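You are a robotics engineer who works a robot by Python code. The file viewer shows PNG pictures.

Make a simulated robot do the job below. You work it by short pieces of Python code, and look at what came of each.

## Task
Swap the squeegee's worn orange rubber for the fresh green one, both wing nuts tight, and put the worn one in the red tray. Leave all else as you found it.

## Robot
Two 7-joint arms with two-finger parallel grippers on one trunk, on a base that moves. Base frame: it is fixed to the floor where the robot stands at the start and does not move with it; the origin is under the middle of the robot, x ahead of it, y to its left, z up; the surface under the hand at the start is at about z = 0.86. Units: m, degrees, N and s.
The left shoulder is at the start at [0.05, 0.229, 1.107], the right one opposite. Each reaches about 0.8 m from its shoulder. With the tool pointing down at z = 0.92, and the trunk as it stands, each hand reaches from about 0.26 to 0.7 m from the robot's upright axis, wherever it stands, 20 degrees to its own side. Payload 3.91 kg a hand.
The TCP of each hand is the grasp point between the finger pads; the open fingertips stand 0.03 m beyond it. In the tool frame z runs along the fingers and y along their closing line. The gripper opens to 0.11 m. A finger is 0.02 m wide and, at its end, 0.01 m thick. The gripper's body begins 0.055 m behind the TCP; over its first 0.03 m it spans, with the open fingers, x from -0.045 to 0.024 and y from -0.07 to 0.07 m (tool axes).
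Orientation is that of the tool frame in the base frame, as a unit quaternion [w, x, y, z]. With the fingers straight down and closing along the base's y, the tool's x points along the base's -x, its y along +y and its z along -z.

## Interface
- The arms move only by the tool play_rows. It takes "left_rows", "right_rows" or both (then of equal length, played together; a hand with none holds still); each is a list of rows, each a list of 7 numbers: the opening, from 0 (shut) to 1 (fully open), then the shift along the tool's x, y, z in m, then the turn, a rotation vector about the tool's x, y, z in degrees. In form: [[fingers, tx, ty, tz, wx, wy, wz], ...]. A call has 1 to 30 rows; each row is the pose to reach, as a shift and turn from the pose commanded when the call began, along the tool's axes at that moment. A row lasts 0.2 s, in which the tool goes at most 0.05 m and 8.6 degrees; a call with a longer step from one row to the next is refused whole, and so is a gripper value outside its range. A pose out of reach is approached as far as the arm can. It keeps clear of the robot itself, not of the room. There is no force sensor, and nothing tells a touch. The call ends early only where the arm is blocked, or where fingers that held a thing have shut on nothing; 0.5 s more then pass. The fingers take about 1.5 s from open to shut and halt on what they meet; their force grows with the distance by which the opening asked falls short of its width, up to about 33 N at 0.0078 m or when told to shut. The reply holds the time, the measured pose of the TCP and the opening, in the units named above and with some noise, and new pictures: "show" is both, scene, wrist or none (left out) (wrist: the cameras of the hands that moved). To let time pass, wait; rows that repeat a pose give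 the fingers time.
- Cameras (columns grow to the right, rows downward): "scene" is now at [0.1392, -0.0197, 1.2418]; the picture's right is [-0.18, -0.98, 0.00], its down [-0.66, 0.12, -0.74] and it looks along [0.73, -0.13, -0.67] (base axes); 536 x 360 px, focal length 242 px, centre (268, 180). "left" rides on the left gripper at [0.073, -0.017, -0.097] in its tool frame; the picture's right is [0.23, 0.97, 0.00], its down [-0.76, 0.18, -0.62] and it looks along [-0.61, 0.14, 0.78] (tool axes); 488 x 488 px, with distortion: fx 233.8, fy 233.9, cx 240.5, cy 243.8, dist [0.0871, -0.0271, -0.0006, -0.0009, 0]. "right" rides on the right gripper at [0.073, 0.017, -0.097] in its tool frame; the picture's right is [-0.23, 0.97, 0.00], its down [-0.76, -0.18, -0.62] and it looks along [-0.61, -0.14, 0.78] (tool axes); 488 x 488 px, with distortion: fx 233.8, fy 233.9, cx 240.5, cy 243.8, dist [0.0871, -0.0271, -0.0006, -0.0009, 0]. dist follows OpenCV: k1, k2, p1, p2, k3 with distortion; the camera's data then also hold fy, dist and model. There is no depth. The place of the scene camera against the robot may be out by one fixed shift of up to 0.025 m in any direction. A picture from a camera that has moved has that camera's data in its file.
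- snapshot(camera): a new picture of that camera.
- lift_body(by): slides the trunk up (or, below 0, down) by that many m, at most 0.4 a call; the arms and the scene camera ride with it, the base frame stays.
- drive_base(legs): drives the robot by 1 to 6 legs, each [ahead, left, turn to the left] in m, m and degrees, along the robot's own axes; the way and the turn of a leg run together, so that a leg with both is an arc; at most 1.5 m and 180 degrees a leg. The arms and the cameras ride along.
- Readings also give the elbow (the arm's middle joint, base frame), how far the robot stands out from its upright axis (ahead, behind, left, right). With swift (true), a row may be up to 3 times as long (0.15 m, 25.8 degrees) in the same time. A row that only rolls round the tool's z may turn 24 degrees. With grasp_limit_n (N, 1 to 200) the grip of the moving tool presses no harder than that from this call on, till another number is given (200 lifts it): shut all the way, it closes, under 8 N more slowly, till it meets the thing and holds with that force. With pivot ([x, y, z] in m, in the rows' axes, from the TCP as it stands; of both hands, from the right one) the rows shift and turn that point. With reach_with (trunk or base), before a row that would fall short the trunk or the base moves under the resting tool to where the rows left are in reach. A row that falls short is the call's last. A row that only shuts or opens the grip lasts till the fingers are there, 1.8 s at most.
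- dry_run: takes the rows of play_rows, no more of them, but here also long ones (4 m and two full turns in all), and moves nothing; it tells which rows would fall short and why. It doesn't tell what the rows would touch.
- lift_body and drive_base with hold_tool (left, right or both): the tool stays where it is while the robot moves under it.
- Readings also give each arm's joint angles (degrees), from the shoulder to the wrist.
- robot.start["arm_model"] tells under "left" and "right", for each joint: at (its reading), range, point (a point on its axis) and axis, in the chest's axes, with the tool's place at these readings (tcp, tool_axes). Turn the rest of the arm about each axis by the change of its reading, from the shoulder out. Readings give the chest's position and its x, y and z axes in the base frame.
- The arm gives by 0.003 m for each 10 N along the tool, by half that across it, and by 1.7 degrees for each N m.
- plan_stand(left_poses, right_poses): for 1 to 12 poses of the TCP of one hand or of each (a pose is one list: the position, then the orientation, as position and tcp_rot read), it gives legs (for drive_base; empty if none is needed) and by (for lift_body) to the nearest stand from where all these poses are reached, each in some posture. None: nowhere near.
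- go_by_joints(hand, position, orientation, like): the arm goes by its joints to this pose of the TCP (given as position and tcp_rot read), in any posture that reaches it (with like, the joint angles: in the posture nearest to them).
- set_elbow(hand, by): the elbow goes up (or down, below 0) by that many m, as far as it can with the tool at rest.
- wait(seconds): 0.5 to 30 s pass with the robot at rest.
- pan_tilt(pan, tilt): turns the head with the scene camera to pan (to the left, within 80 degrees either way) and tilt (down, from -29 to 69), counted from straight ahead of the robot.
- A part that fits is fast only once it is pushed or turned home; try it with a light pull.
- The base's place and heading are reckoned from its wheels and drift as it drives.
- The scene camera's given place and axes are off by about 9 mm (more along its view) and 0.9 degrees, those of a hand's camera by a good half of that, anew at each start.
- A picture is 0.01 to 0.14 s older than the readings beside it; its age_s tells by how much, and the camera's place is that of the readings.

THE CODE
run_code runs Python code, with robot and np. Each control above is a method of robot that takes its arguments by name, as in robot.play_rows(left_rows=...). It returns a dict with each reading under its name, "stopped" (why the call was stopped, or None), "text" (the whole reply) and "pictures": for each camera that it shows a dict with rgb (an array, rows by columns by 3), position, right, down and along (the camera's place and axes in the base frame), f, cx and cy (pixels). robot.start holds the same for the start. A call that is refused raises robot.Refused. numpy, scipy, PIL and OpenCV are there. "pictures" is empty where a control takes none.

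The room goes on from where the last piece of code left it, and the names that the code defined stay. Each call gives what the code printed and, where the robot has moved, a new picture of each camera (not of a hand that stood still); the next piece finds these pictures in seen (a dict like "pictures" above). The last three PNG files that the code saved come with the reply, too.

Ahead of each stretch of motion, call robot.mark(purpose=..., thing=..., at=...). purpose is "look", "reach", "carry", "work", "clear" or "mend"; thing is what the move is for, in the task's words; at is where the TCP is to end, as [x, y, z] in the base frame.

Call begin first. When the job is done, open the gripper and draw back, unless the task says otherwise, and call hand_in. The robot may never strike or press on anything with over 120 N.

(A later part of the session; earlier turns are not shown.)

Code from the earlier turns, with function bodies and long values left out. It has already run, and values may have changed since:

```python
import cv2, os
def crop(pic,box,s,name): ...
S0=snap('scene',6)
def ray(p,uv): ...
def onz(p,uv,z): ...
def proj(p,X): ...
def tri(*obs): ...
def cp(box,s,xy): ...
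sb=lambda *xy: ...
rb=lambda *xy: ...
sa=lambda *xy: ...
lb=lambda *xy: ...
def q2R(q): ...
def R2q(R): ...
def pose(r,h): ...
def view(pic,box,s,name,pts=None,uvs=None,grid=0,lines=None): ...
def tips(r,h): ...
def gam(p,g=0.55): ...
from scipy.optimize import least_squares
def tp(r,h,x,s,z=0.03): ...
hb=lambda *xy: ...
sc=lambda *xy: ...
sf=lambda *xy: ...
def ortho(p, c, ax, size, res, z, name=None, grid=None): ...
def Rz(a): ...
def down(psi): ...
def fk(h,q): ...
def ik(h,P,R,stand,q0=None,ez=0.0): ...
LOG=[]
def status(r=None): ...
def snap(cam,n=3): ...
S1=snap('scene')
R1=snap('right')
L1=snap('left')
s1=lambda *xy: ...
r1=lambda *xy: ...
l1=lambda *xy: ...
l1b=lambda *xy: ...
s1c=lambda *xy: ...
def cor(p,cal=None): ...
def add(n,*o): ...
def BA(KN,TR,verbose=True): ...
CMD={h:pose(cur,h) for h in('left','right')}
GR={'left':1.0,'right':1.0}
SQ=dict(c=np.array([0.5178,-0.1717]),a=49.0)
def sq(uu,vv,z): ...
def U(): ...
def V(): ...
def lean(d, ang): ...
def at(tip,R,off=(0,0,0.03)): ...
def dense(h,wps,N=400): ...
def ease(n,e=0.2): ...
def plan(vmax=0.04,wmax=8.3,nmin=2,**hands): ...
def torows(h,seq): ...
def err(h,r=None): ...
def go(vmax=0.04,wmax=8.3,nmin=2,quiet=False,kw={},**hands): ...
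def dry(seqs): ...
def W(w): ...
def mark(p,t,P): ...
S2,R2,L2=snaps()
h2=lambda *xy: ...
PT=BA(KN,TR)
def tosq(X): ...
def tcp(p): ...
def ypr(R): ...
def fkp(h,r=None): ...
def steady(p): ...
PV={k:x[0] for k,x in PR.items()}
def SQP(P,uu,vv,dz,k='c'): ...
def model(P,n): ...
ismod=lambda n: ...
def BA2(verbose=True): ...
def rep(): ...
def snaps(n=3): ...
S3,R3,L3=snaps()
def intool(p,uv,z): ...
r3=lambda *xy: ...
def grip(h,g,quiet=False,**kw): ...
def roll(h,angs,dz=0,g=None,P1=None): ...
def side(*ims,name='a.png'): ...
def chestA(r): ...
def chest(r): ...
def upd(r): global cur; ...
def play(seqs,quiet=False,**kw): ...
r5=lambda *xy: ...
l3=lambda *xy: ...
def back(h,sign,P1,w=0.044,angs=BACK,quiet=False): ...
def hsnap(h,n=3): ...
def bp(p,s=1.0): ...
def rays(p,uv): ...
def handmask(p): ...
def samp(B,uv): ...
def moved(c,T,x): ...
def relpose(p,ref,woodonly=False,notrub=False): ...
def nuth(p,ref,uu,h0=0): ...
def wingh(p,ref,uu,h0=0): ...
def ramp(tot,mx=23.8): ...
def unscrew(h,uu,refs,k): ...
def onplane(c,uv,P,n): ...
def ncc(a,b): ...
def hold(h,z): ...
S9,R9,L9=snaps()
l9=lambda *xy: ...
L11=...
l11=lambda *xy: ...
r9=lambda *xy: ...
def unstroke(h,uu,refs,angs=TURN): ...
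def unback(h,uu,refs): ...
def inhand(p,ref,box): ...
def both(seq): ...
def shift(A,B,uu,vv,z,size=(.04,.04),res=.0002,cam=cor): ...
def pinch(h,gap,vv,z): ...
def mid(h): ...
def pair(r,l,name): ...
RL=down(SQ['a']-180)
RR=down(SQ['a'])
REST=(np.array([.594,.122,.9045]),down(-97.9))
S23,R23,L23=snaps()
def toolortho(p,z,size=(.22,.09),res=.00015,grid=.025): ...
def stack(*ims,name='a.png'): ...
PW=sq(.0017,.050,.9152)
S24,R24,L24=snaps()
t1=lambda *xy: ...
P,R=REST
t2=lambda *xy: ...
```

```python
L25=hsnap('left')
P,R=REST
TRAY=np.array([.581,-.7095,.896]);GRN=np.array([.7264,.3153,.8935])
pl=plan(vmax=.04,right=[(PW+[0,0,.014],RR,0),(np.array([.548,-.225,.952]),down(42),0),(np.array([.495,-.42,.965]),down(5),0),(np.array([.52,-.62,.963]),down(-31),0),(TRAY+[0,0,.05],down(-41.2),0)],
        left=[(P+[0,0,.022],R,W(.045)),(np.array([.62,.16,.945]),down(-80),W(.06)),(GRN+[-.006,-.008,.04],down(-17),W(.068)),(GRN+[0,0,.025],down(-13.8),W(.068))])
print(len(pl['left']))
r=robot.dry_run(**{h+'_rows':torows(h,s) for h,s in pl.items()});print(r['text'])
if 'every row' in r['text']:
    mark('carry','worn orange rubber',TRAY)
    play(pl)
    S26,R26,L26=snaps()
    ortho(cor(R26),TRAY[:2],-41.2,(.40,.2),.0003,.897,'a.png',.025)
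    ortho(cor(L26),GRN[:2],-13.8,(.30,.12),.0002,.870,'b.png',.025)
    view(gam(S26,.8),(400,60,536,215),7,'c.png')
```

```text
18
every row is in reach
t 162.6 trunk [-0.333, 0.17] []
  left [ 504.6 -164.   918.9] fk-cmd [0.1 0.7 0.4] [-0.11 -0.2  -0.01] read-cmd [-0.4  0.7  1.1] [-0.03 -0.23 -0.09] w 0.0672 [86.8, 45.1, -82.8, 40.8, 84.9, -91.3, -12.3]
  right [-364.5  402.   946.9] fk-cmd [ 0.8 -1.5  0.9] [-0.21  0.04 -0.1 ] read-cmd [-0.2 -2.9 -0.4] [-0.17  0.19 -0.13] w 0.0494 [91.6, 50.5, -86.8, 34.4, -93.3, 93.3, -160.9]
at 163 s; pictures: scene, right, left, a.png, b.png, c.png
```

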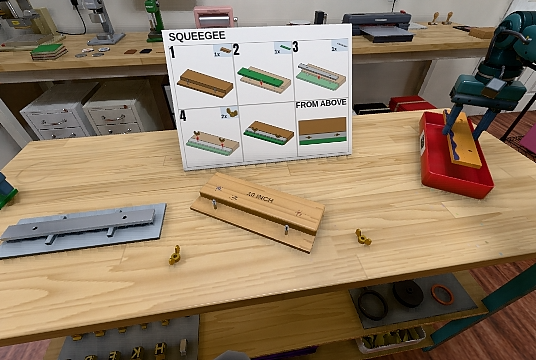

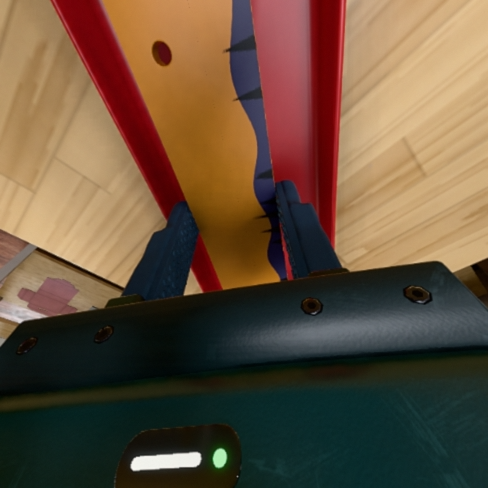

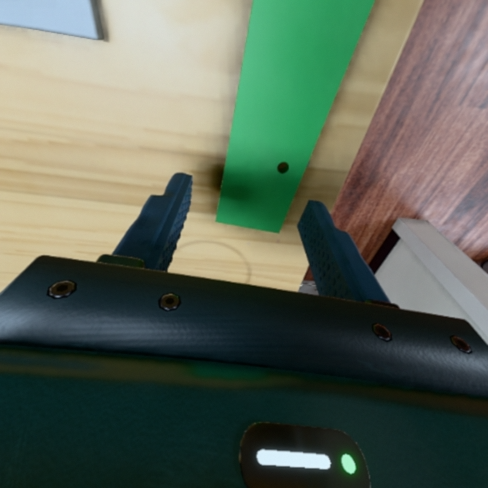

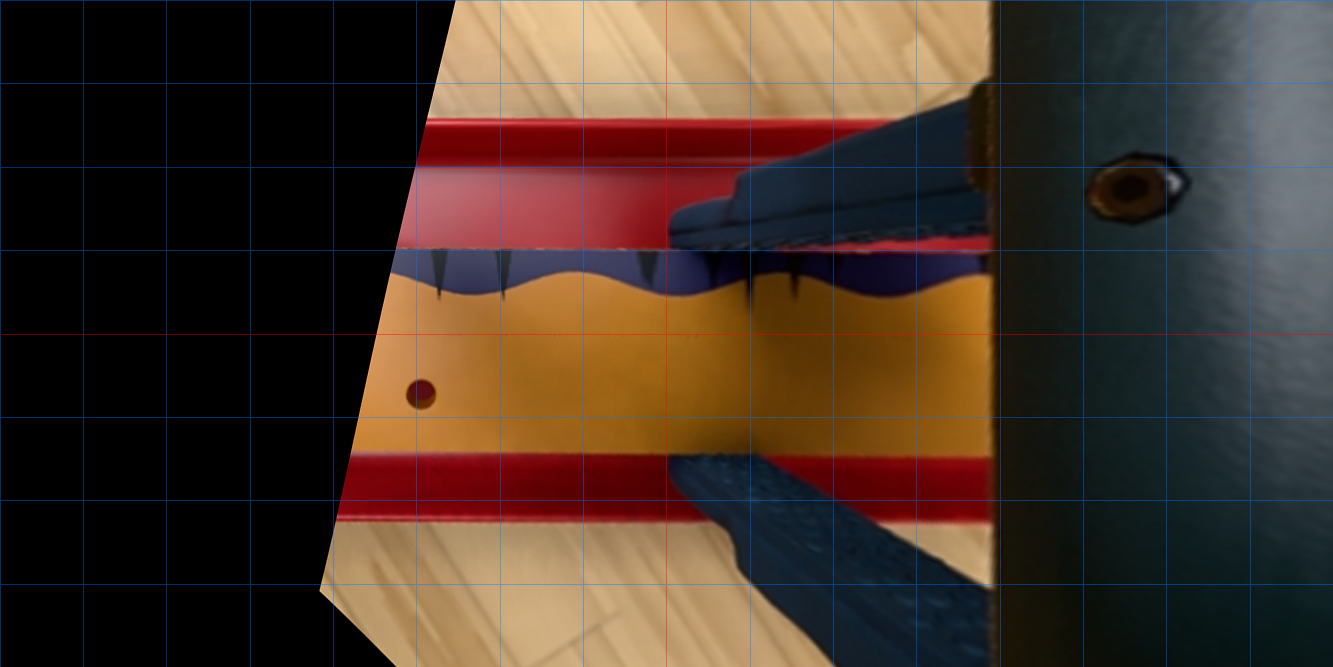

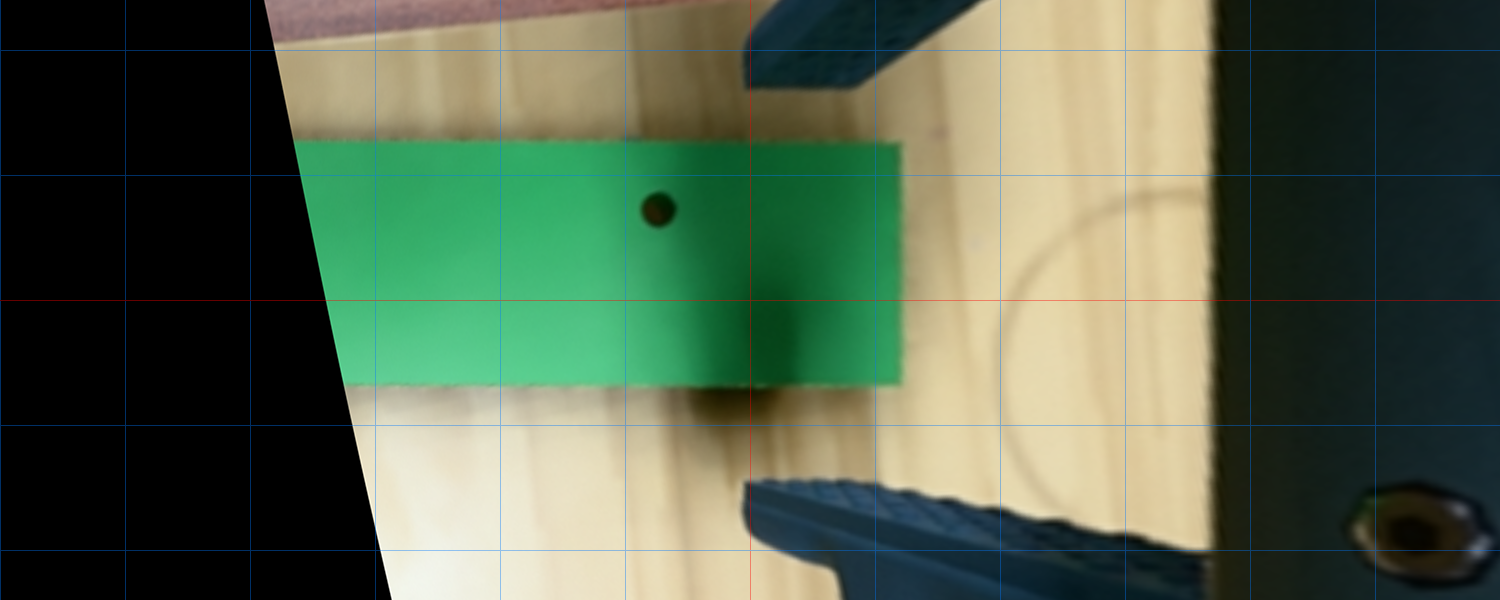

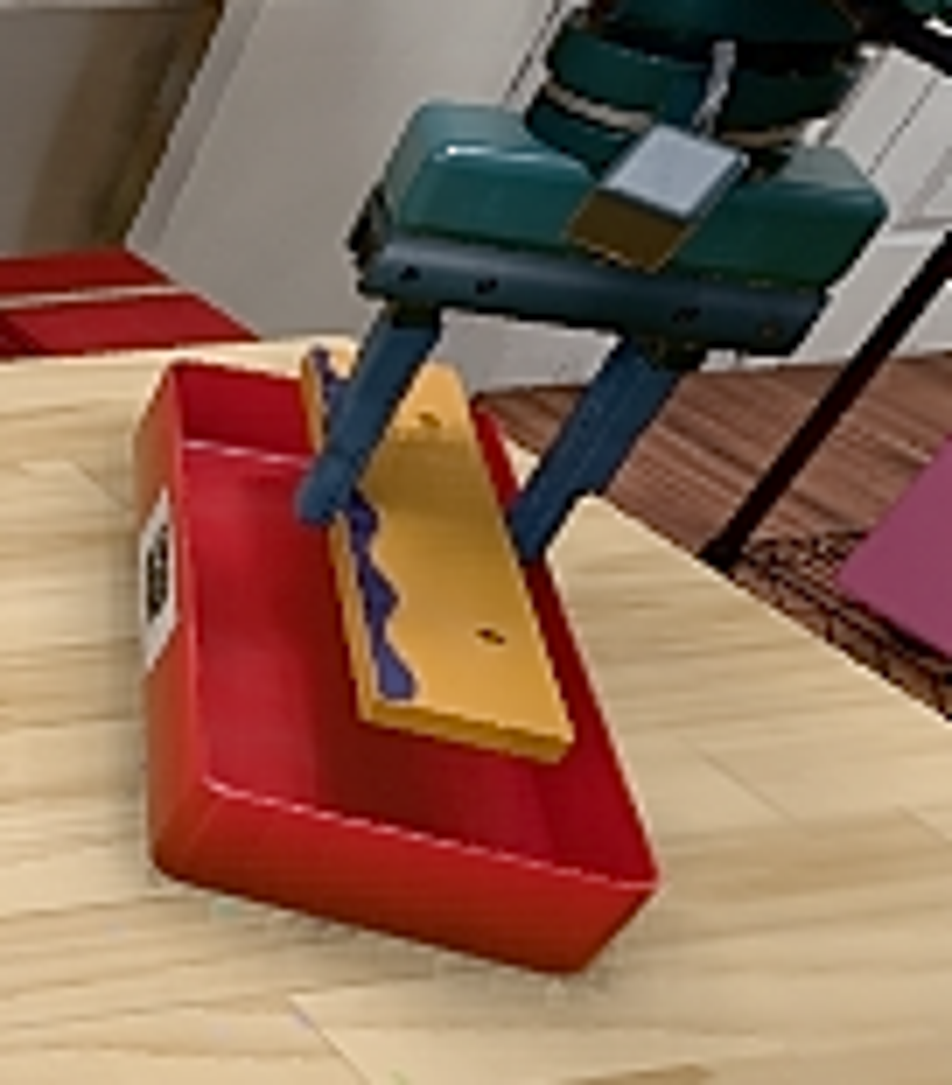

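```python
side(*[view(p,(0,140,110,270),5,None) for p in(S23,S24,S26)])
print('plate corner',onz(cor(L26),(98,39),.864),PT['plLB'])
def blob(p,uv,r=9,dark=True):
    u0,v0=int(round(uv[0])),int(round(uv[1]));g=p['rgb'][v0-r:v0+r+1,u0-r:u0+r+1,1].astype(float)
    bg=np.median(np.concatenate([g[0],g[-1],g[:,0],g[:,-1]]));w=np.clip((bg-g)/(bg-g.min())*2-.4,0,1)
    jj,ii=np.mgrid[-r:r+1,-r:r+1];return u0+(w*ii).sum()/w.sum(),v0+(w*jj).sum()/w.sum()
uv=blob(L26,(283,167));print(uv,onz(cor(L26),uv,.8675),onz(cor(L26),(215.5,221),.8675),onz(cor(L26),(280,233),.8675))
ortho(cor(S26),(0.56,-0.15),-90,(1.0,0.5),0.0006,0.868,'b.png',0.05)
print([ (x['time'],x['left_elbow']) for x in LOG[-6:]])
```

```text
plate corner [0.6541 0.2466 0.864 ] [0.6551 0.2477 0.8621]
(np.float64(282.49469790175846), np.float64(167.98047388287677)) [0.7144 0.3375 0.8675] [0.7532 0.2914 0.8675] [0.7653 0.3402 0.8675]
[(152.6, [0.4796, 0.0784, 1.1054]), (153.5, [0.4748, 0.0786, 1.1131]), (156.5, [0.3916, 0.3428, 1.1024]), (157.5, [0.392, 0.3434, 1.0961]), (158.6, [0.392, 0.3434, 1.0961]), (162.6, [0.4218, 0.3014, 1.1015])]
at 163 s; pictures: a.png, b.png
```

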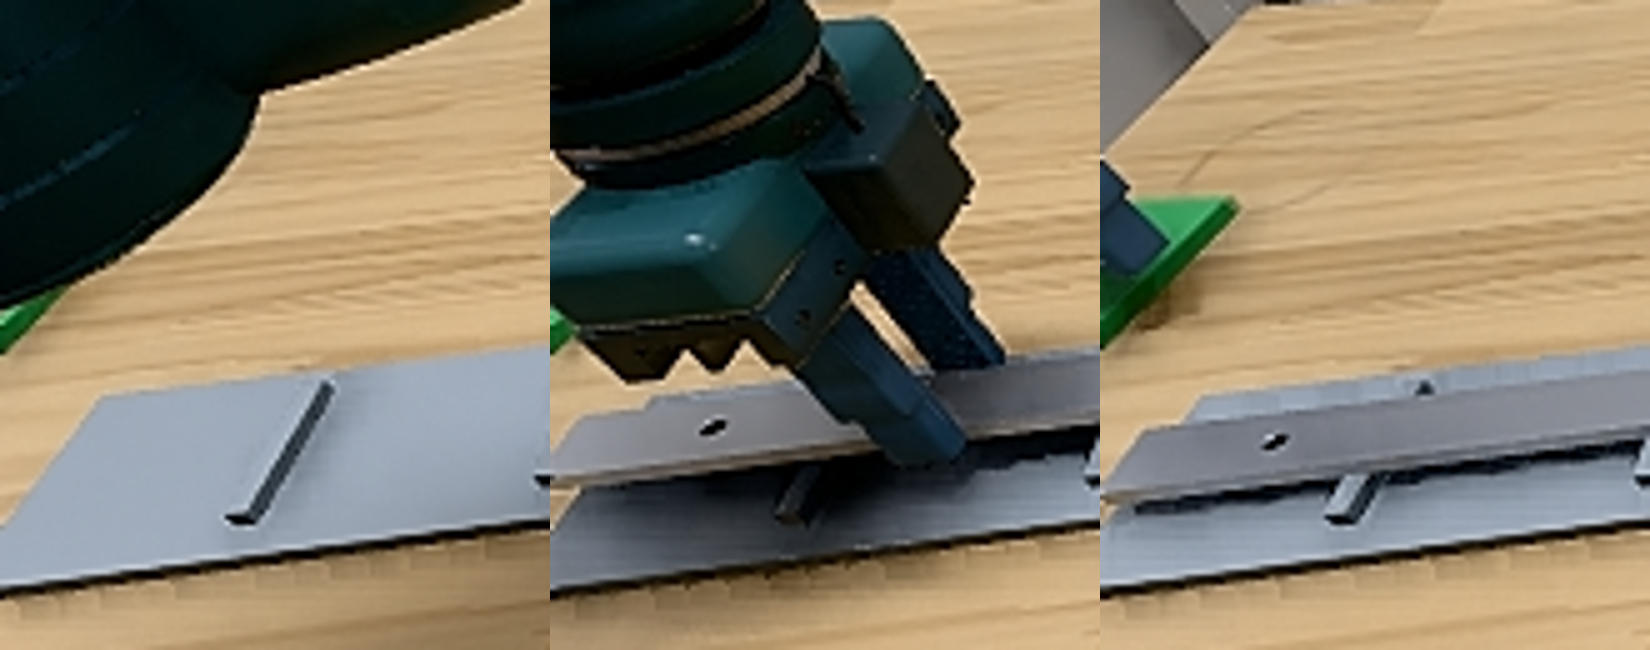

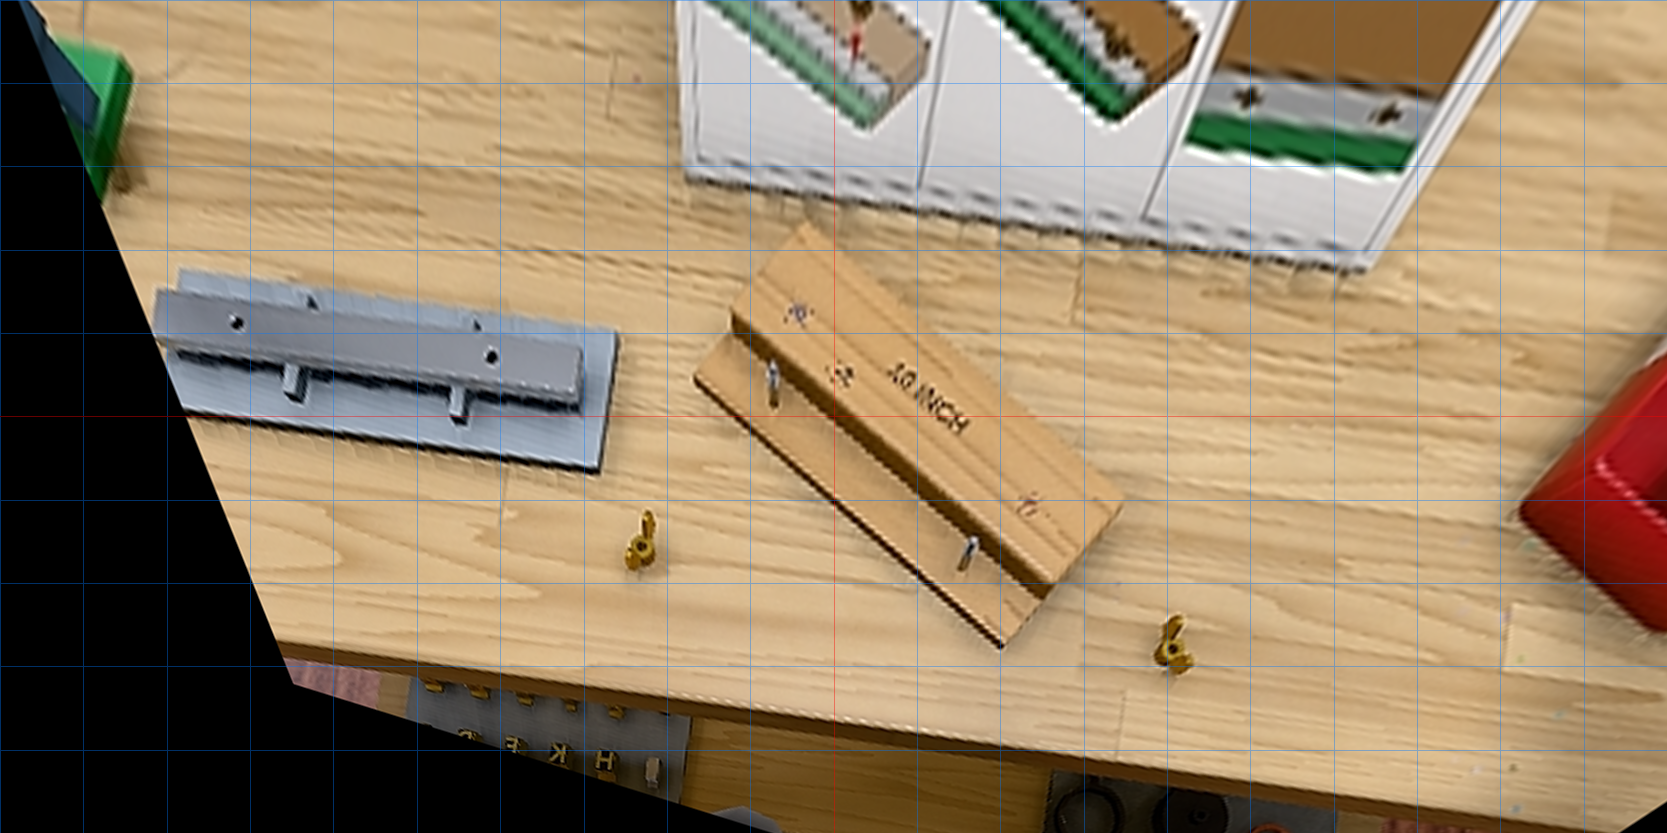

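```python
GRN=np.array([.6389,.3450,.895]);RG=down(-14);TRAY=np.array([.5835,-.7065,.8945]);RT=down(-41.2)
mark('carry','worn orange rubber',TRAY)
go(vmax=.022,left=[(GRN+[0,0,.014],RG,W(.066))],right=[(TRAY+[0,0,.012],RT,0),(TRAY,RT,0)])
S27,R27,L27=snaps()
ortho(cor(L27),GRN[:2],-14,(.24,.10),.00016,.868,'b.png',.025)
view(gam(S27,.8),(400,60,536,215),5,'c.png')
zs=np.arange(.853,.867,.0005)
for c in((.70,.275),(.70,.385),(.68,.27)):
    cc=[ncc(ortho(cor(L26),c,-14,(.05,.025),.0003,z),ortho(cor(L27),c,-14,(.05,.025),.0003,z)) for z in zs];print(zs[np.argmax(cc)],max(cc))
```

```text
t 164.7 trunk [-0.333, 0.17] []
  left [ 468.1 -248.9  909.6] fk-cmd [-0.2 -0.7  0.6] [-0.03 -0.27 -0.02] read-cmd [ 0.1 -1.9  0.6] [-0.04 -0.34  0.11] w 0.0672 [84.5, 67.0, -84.5, 72.8, 87.8, -89.5, -2.3]
  right [-361.6  399.5  895.1] fk-cmd [-1.7 -0.7  0.6] [-0.09  0.15 -0.08] read-cmd [-1.  -0.9  0.6] [-0.07  0.15 -0.02] w 0.0494 [85.5, 50.9, -86.5, 35.8, -91.8, 87.8, -159.9]
0.8574999999999995 0.21844048892073784
0.8559999999999997 0.37253618875463684
0.8639999999999988 0.06161928949092507
at 165 s; pictures: scene, right, left, b.png, c.png
```

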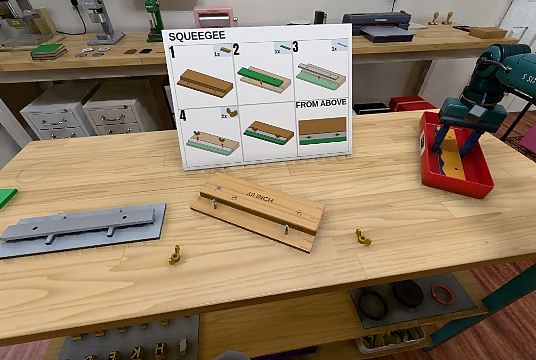

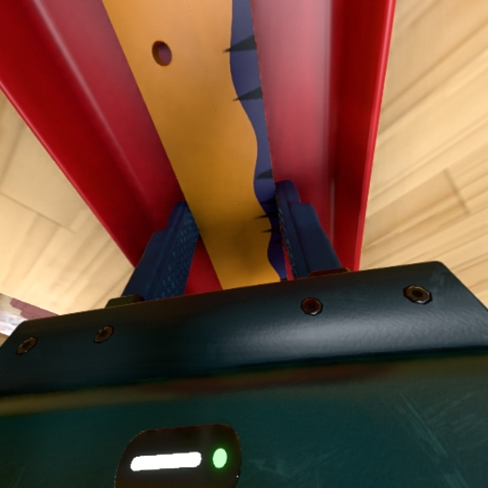

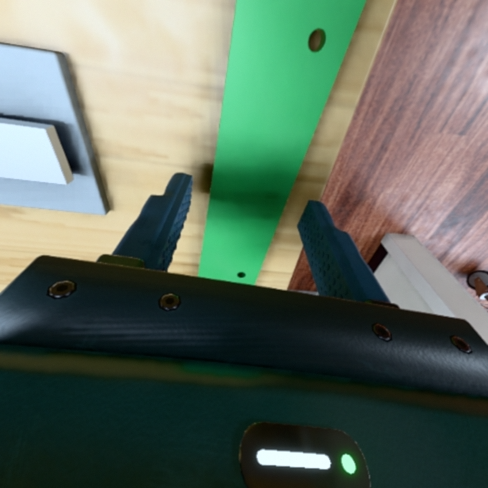

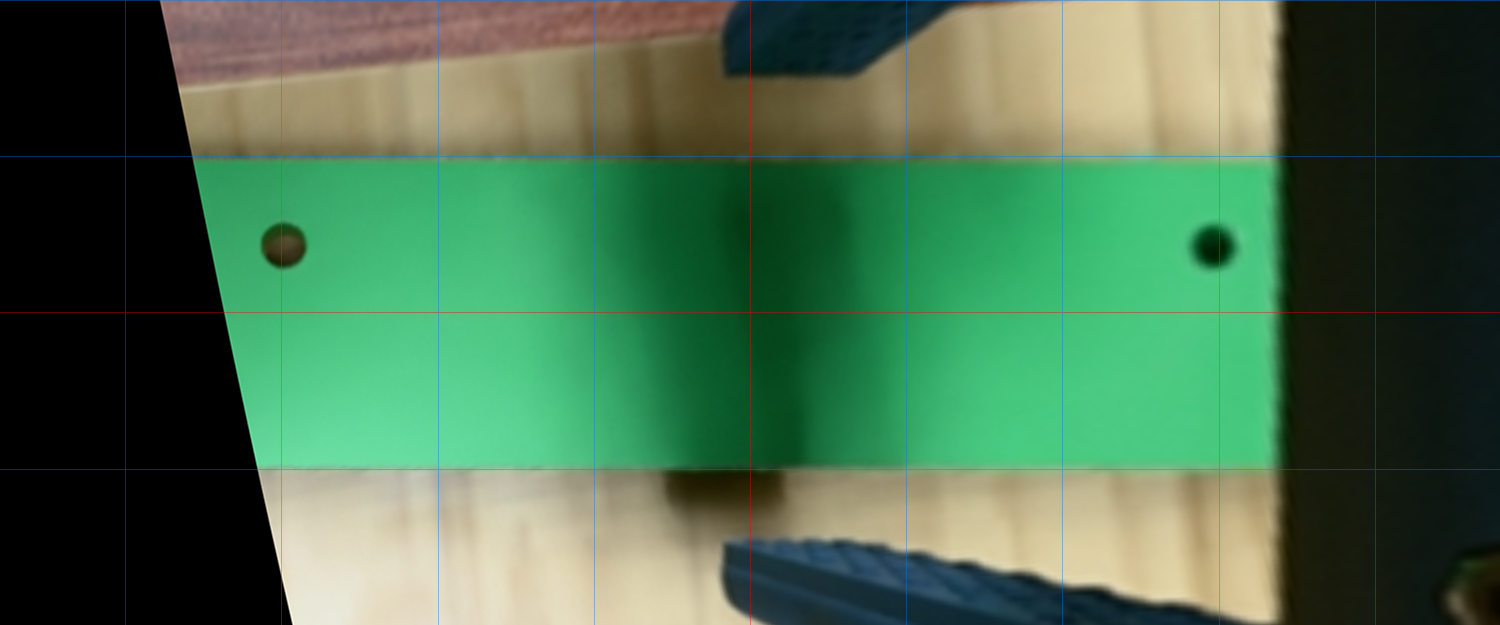

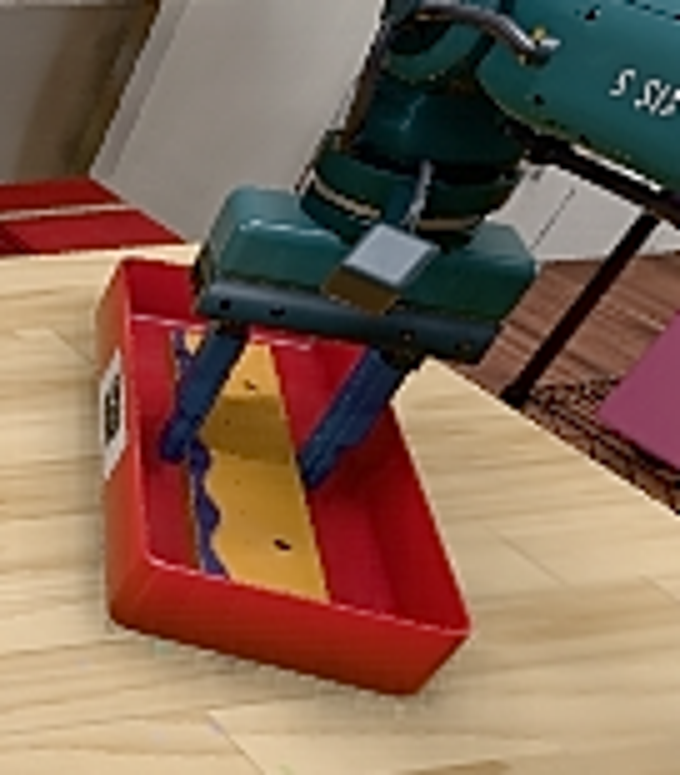

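```python
GRN=np.array([.6393,.3451,.8932])
mark('reach','fresh green rubber',GRN)
play({'left':[(GRN+[0,0,z],RG,W(.062)) for z in(.010,.004,0)],'right':[(TRAY-[0,0,.001],RT,g) for g in(0,0,W(.062))]})
play({'left':[(GRN,RG,0)]})
L28=hsnap('left')
PG=sq(.002,-.011,.932)
mark('carry','fresh green rubber',sq(.002,-.011,.915))
def hold(h,z):
    if h=='left': Rh=lean(U(),12)@down(SQ['a']-180);return (at(sq(.104,.05,z),Rh),Rh,W(.03))
    Rh=Rz(-14)@lean(-U(),12)@down(SQ['a']);return (at(sq(-.100,.052,z),Rh),Rh,W(.026))
pl=plan(vmax=.04,left=[(GRN+[0,0,.022],RG,0),(np.array([.61,.27,.95]),down(-35),0),(np.array([.54,0.0,.955]),down(-100),0),(PG+[.002,.012,.014],down(-129),0),(PG+[0,0,.003],RL,0)],
  right=[(TRAY+[0,0,.045],RT,W(.062)),(np.array([.53,-.58,.96]),down(-22),W(.04)),hold('right',.905),hold('right',.888),hold('right',.881)])
print(len(pl['left']))
r=robot.dry_run(**{h+'_rows':torows(h,s) for h,s in pl.items()});print(r['text'])
if 'every row' in r['text'] and .046<cur['left_grip_width']<.052:
    play(pl)
    S29,R29,L29=snaps()
    stack(toolortho(L28,.0265),toolortho(L29,.0265))
    view(gam(R29,.8),(250,60,450,290),5.5,'b.png')
    view(gam(S29,.8),(170,160,340,270),8,'c.png')
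```

```text
t 165.9 trunk [-0.333, 0.17] []
  left [ 470.  -249.6  894.4] fk-cmd [0.1 1.1 1.2] [-0.07 -0.27  0.07] read-cmd [0.  0.6 1.3] [-0.03 -0.23  0.11] w 0.0625 [82.7, 66.7, -84.7, 72.0, 87.7, -87.5, -2.7]
  right [-361.1  399.2  894. ] fk-cmd [-1.6 -0.1  0.5] [-0.01  0.03 -0.08] read-cmd [-1.  -0.3  1.1] [ 0.    0.   -0.02] w 0.0623 [85.3, 50.9, -86.4, 35.8, -91.7, 87.6, -159.9]
t 167.0 trunk [-0.333, 0.17] []
  left [ 470.2 -249.4  894.1] fk-cmd [0.3 1.1 0.9] [0.01 0.24 0.18] read-cmd [0.  0.9 1.1] [0.03 0.23 0.22] w 0.0494 [82.7, 66.3, -84.7, 71.4, 87.7, -88.0, -2.8]
  right [-361.1  399.2  893.9] fk-cmd [-1.6 -0.2  0.4] [-0.    0.03  0.02] read-cmd [-1.2 -0.6  1.1] [ 0.    0.   -0.02] w 0.0626 [85.3, 50.9, -86.4, 35.8, -91.7, 87.6, -160.0]
19
every row is in reach
t 171.3 trunk [-0.333, 0.17] []
  left [  2.7 -12.  935.1] fk-cmd [-0.3  1.2  0.1] [ 0.13 -0.37  0.2 ] read-cmd [-0.   0.2 -0.7] [ 0.14 -0.31  0.13] w 0.0494 [88.3, 11.9, -86.1, 94.5, 88.3, -93.8, -42.4]
  right [-106.2   50.   915.8] fk-cmd [-0.5  0.2  5.5] [-0.08 -0.3   0.24] read-cmd [-0.8  0.7  6. ] [-0.09 -0.31  0.19] w 0.0263 [86.1, 49.4, -88.1, 122.1, -99.3, 80.2, -148.0]
at 171 s; pictures: scene, right, left, a.png, b.png, c.png
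```

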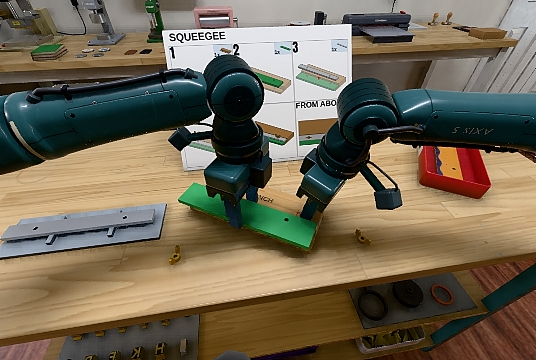

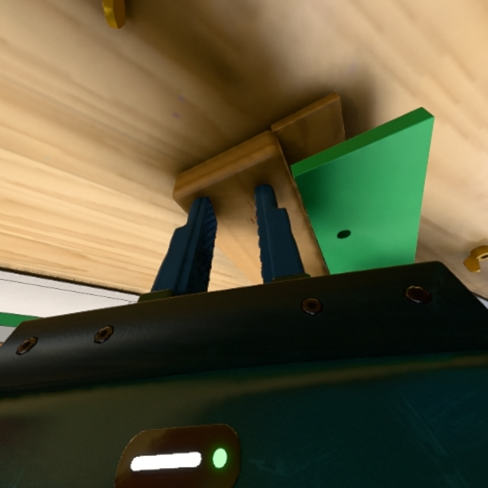

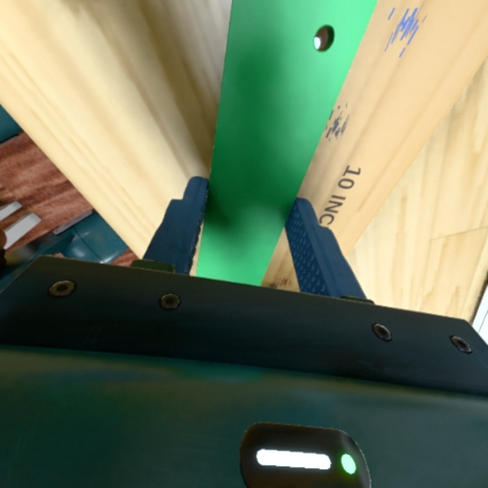

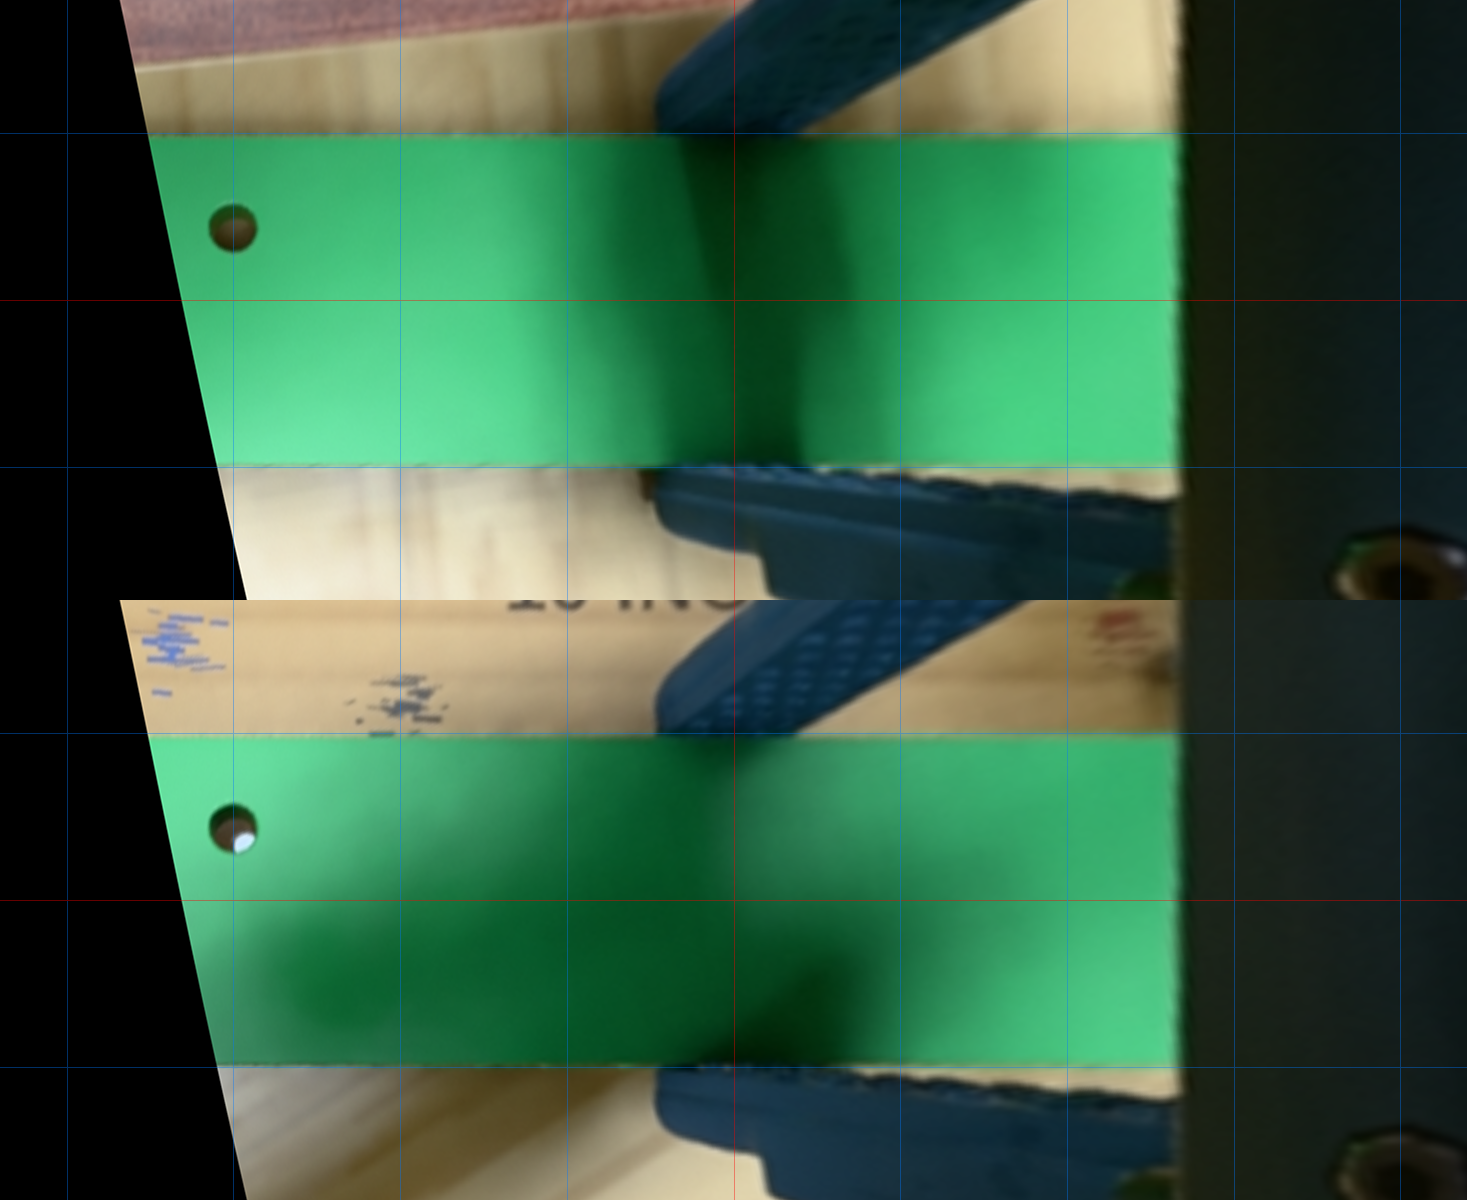

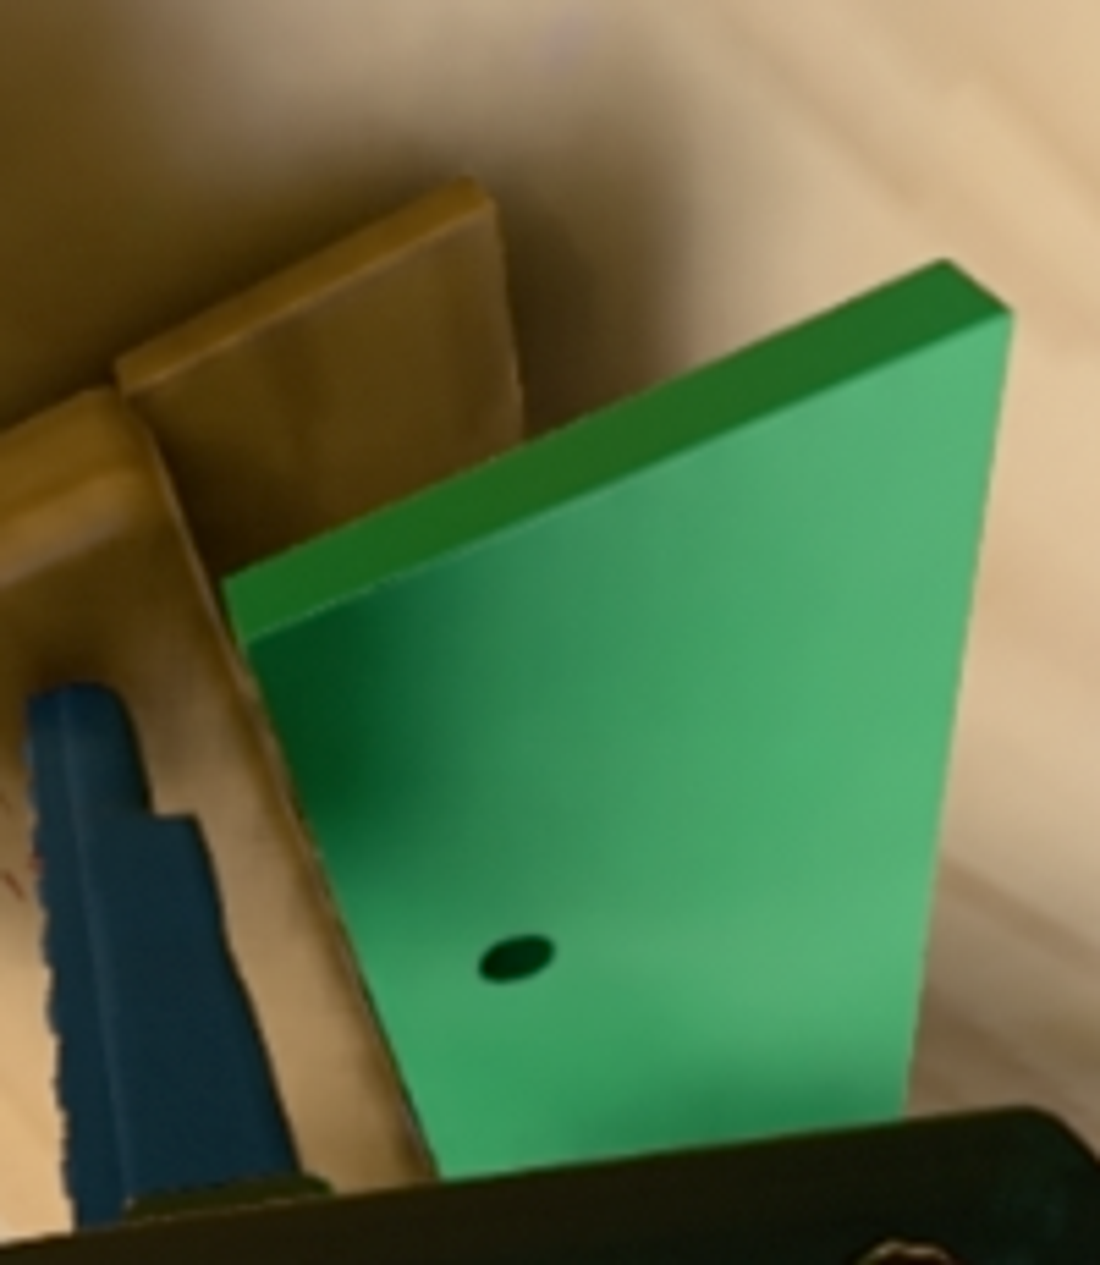

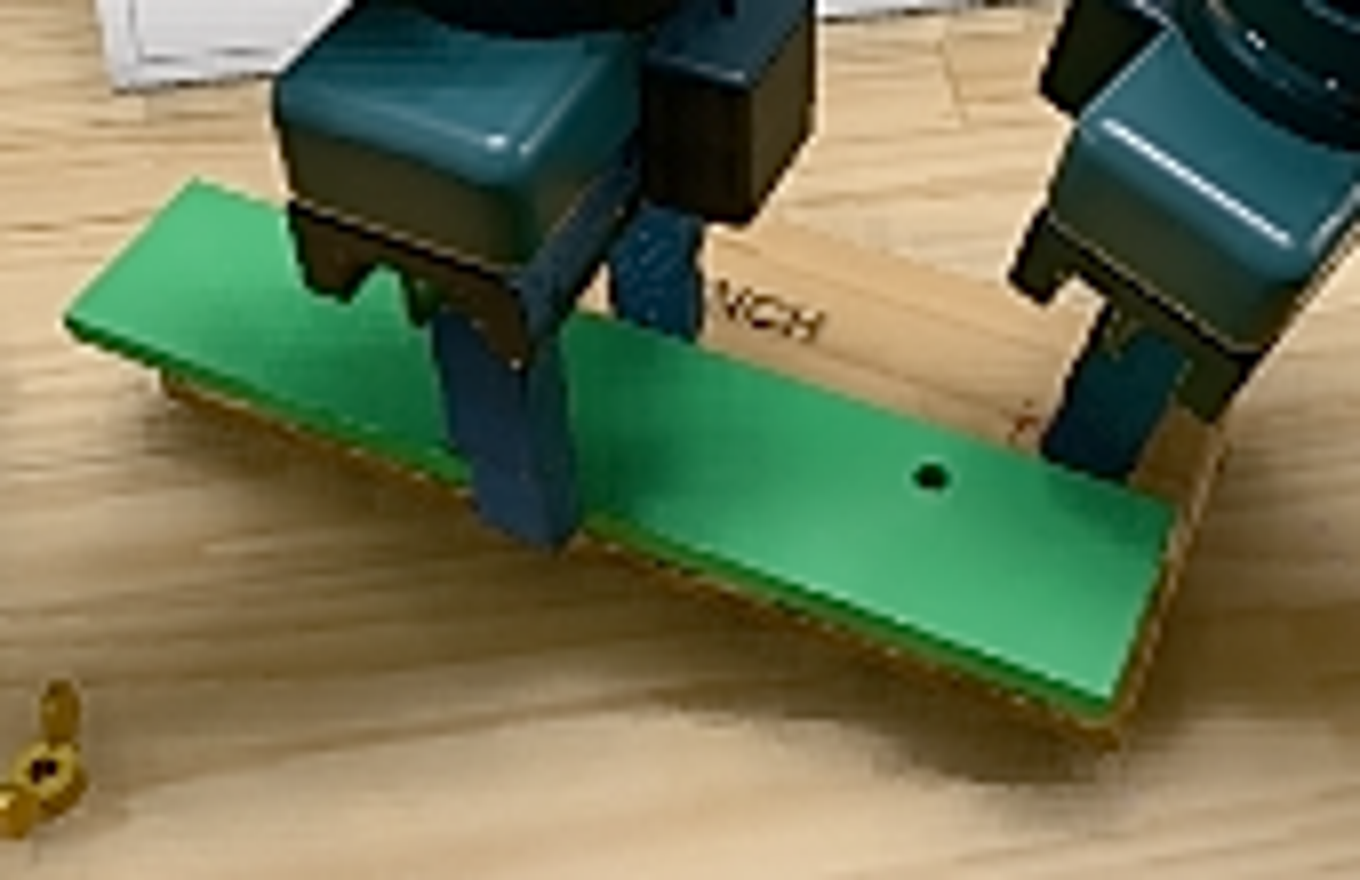

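```python
_hm=handmask
def handmask(p):
    m=_hm(p);g=p['rgb'].astype(int);gm=(g[...,1]>g[...,0]+12)
    if 'mask' in p: gm=gm|p['mask']
    return m|(cv2.dilate(cv2.erode(gm.astype(np.uint8),np.ones((3,3),np.uint8)),np.ones((15,15),np.uint8))>0) if p.get('green') else m
def woodpose(p,refs,x0=(0,0,0)):
    # hand pose in the holder's frame from the handle's markings (yaw free)
    c=cor(p);T,R=p['tcp'];zb=PV['zb'];g=np.mgrid[-.118:.118:.0005,.022:.076:.0005].reshape(2,-1).T
    X0=sq(0,0,zb)+g[:,:1]*U()+g[:,1:]*V();x=np.concatenate([x0[0]*U()+x0[1]*V()+[0,0,x0[2]],[0,0,0]])
    def vis(cc,pp,X):
        q=proj(cc,X);D=X-cc['position'];k=(q>4).all(1)&(q<483).all(1)&((D@cc['along'])/np.linalg.norm(D,axis=1)>.55);qi=np.clip(q.round().astype(int),0,487);return k&~handmask(pp)[qi[:,1],qi[:,0]]
    kp=vis(moved(c,T,x),p,X0)
    for s in(2.5,1.0):
        Xs=[];As=[]
        for ref in refs:
            cr=ref.get('ref') or cor(ref);X=X0[kp&vis(cr,ref,X0)]
            if len(X)<10: continue
            a=samp(bp(ref,s),proj(cr,X));k=np.argsort(-np.abs(a).sum(1))[:2500];Xs.append(X[k]);As.append(a[k])
        X=np.concatenate(Xs);a=np.concatenate(As);B=bp(p,s)
        f=lambda x:np.concatenate([(samp(B,proj(moved(c,T,x),X))-a).ravel()/.1,x[3:5]/.0004])
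        r=least_squares(lambda y:f((y-1)*1e-2),x*100+1,diff_step=1e-3);x=(r.x-1)*1e-2
    p['vis']=moved(c,T,x);p['vtcp']=(T+x[:3],cv2.Rodrigues(x[3:])[0]@R)
    return tosq(T+x[:3]),np.round(ypr(p['vtcp'][1]),2),round(float(np.corrcoef(samp(B,proj(p['vis'],X)).ravel(),a.ravel())[0,1]),2)
L29['green']=R29['green']=True
print(tosq(L29['tcp'][0]),ypr(L29['tcp'][1]))
hole=intool(L29,blob(L28,(323,39),18),.0268)/1000;print(hole)
for refs in([L9],[L11],[R3],[R2],[L9,L11,R3,R2]):
    print(woodpose(L29,refs,(-.0015,0,0)));T,R=L29['vtcp'];print('    ',tosq(T+R@hole),tosq(T+R@(hole-[.15,0,0])))
print(tosq(R29['tcp'][0]))
r29=lambda *xy:cp((250,60),5.5,xy)
for n,xy,z in(('ledgeB',(116,358),.8595),('ledgeF',(471,176),.8595),('gB',(245,646),.9085),('gF',(1015,313),.9085),('hole',(516,959),.9085),('gB2',(440,1178),.9085),('gF2',(906,1118),.9085)): print(n,tosq(onz(cor(R29),r29(*xy),z)))
for n,xy,z in(('ledgeB',(124,441),.8595),('ledgeF',(581,193),.8595),('stud',(556,1046),.890),('barB',(197,577),.882),('barF',(617,367),.882)): print('R9',n,tosq(onz(cor(R9),r9(*xy),z)))
view(L29,(300,15,350,65),16,'a.png')
```

```text
[  2.4 -11.9 935. ] [-130.9273    0.3492    0.1737]
[0.0752 0.0108 0.0268]
(array([ -0. , -12.8, 936.6]), array([-131.14,    0.35,    0.17]), 0.84)
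     [ 75.3  -1.9 910.3] [-74.7  -2.  909.4]
(array([  0.8, -12.2, 935. ]), array([-130.86,    0.35,    0.18]), 0.91)
     [ 76.2  -1.7 908.7] [-73.8  -1.1 907.8]
(array([ -7.5,  -3.1, 916.9]), array([-131.63,    0.35,    0.17]), 0.6)
     [ 67.7   8.4 890.6] [-82.3   7.  889.7]
(array([  0. ,  -9.5, 931.7]), array([-131.47,    0.35,    0.17]), 0.79)
     [ 75.3   1.9 905.3] [-74.7   0.9 904.4]
(array([  0.7, -12. , 934.8]), array([-130.76,    0.34,    0.18]), 0.86)
     [ 76.1  -1.6 908.5] [-73.9  -0.7 907.6]
[-106.3   49.8  915.9]
ledgeB [-122.1   16.5  859.5]
ledgeF [-121.6  -18.   859.5]
gB [-120.3   12.   908.5]
gF [-120.7  -37.8  908.5]
hole [-70.1  -1.7 908.5]
gB2 [-29.8  13.  908.5]
gF2 [-17.2 -38.1 908.5]
R9 ledgeB [-124.5   17.   859.5]
R9 ledgeF [-124.4  -17.8  859.5]
R9 stud [-74.    0.4 890. ]
R9 barB [-124.    14.1  882. ]
R9 barF [-123.9  -14.2  882. ]
at 171 s; pictures: a.png
```

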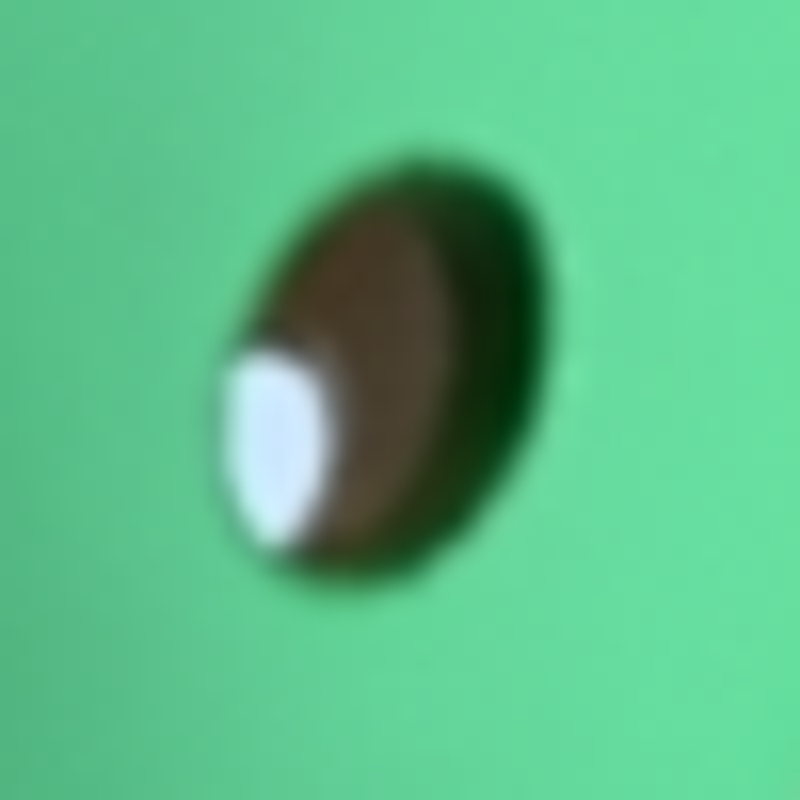

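```python
def nudge(h,du,dv,zs,g=None,dpsi=0):
    P,R=CMD[h];P=P+U()*du+V()*dv
    return [(np.array([P[0],P[1],z]),Rz(dpsi)@R,GR[h] if g is None else g) for z in zs]
play({'left':nudge('left',-.0015,.0016,(.9315,.9285))})
S30,R30,L30=snaps();L30['green']=True
print(tosq(L30['tcp'][0]),ypr(L30['tcp'][1]))
def holes(p,hole,x0=(-.0017,0,0)):
    for refs in([L11],[L9,L11,R3,R2]):
        a=woodpose(p,refs,x0);T,R=p['vtcp'];print(a,'holes',tosq(T+R@hole),tosq(T+R@(hole-[.15,0,0])))
holes(L30,hole)
uv=blob(R30,proj(cor(R30),sq(-.0715,0,.902)),12);print(tosq(onz(cor(R30),uv,.902)))
side(toolortho(L30,.0268,(.18,.05),.00003,.005)[200:800,200:800],view(gam(R30,.8),(260,80,450,280),3,None))
```

```text
t 172.1 trunk [-0.333, 0.17] []
  left [  1.3 -10.1 928.7] fk-cmd [0.  1.1 0.2] [ 0.11 -0.3   0.22] read-cmd [-0.7  2.3 -0.9] [ 0.14 -0.31  0.28] w 0.0494 [87.7, 11.5, -86.5, 94.0, 87.7, -93.3, -42.5]
  right [-106.2   49.8  915.5] fk-cmd [-0.7  0.3  5.2] [-0.04 -0.2   0.24] read-cmd [-0.8  0.7  5.9] [-0.09 -0.31  0.19] w 0.0263 [86.1, 49.4, -88.1, 122.1, -99.2, 80.2, -148.0]
[  1.2 -10.4 928.5] [-130.8546    0.3014    0.1621]
(array([ -0.2, -10.4, 928.7]), array([-130.81,    0.31,    0.16]), 0.92) holes [ 75.2   0.  902.4] [-74.8   0.8 901.6]
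(array([ -0.4, -10.2, 928.6]), array([-130.67,    0.3 ,    0.16]), 0.88) holes [ 75.    0.1 902.2] [-75.    1.2 901.4]
[-71.3   0.3 902. ]
at 172 s; pictures: scene, left, a.png
```

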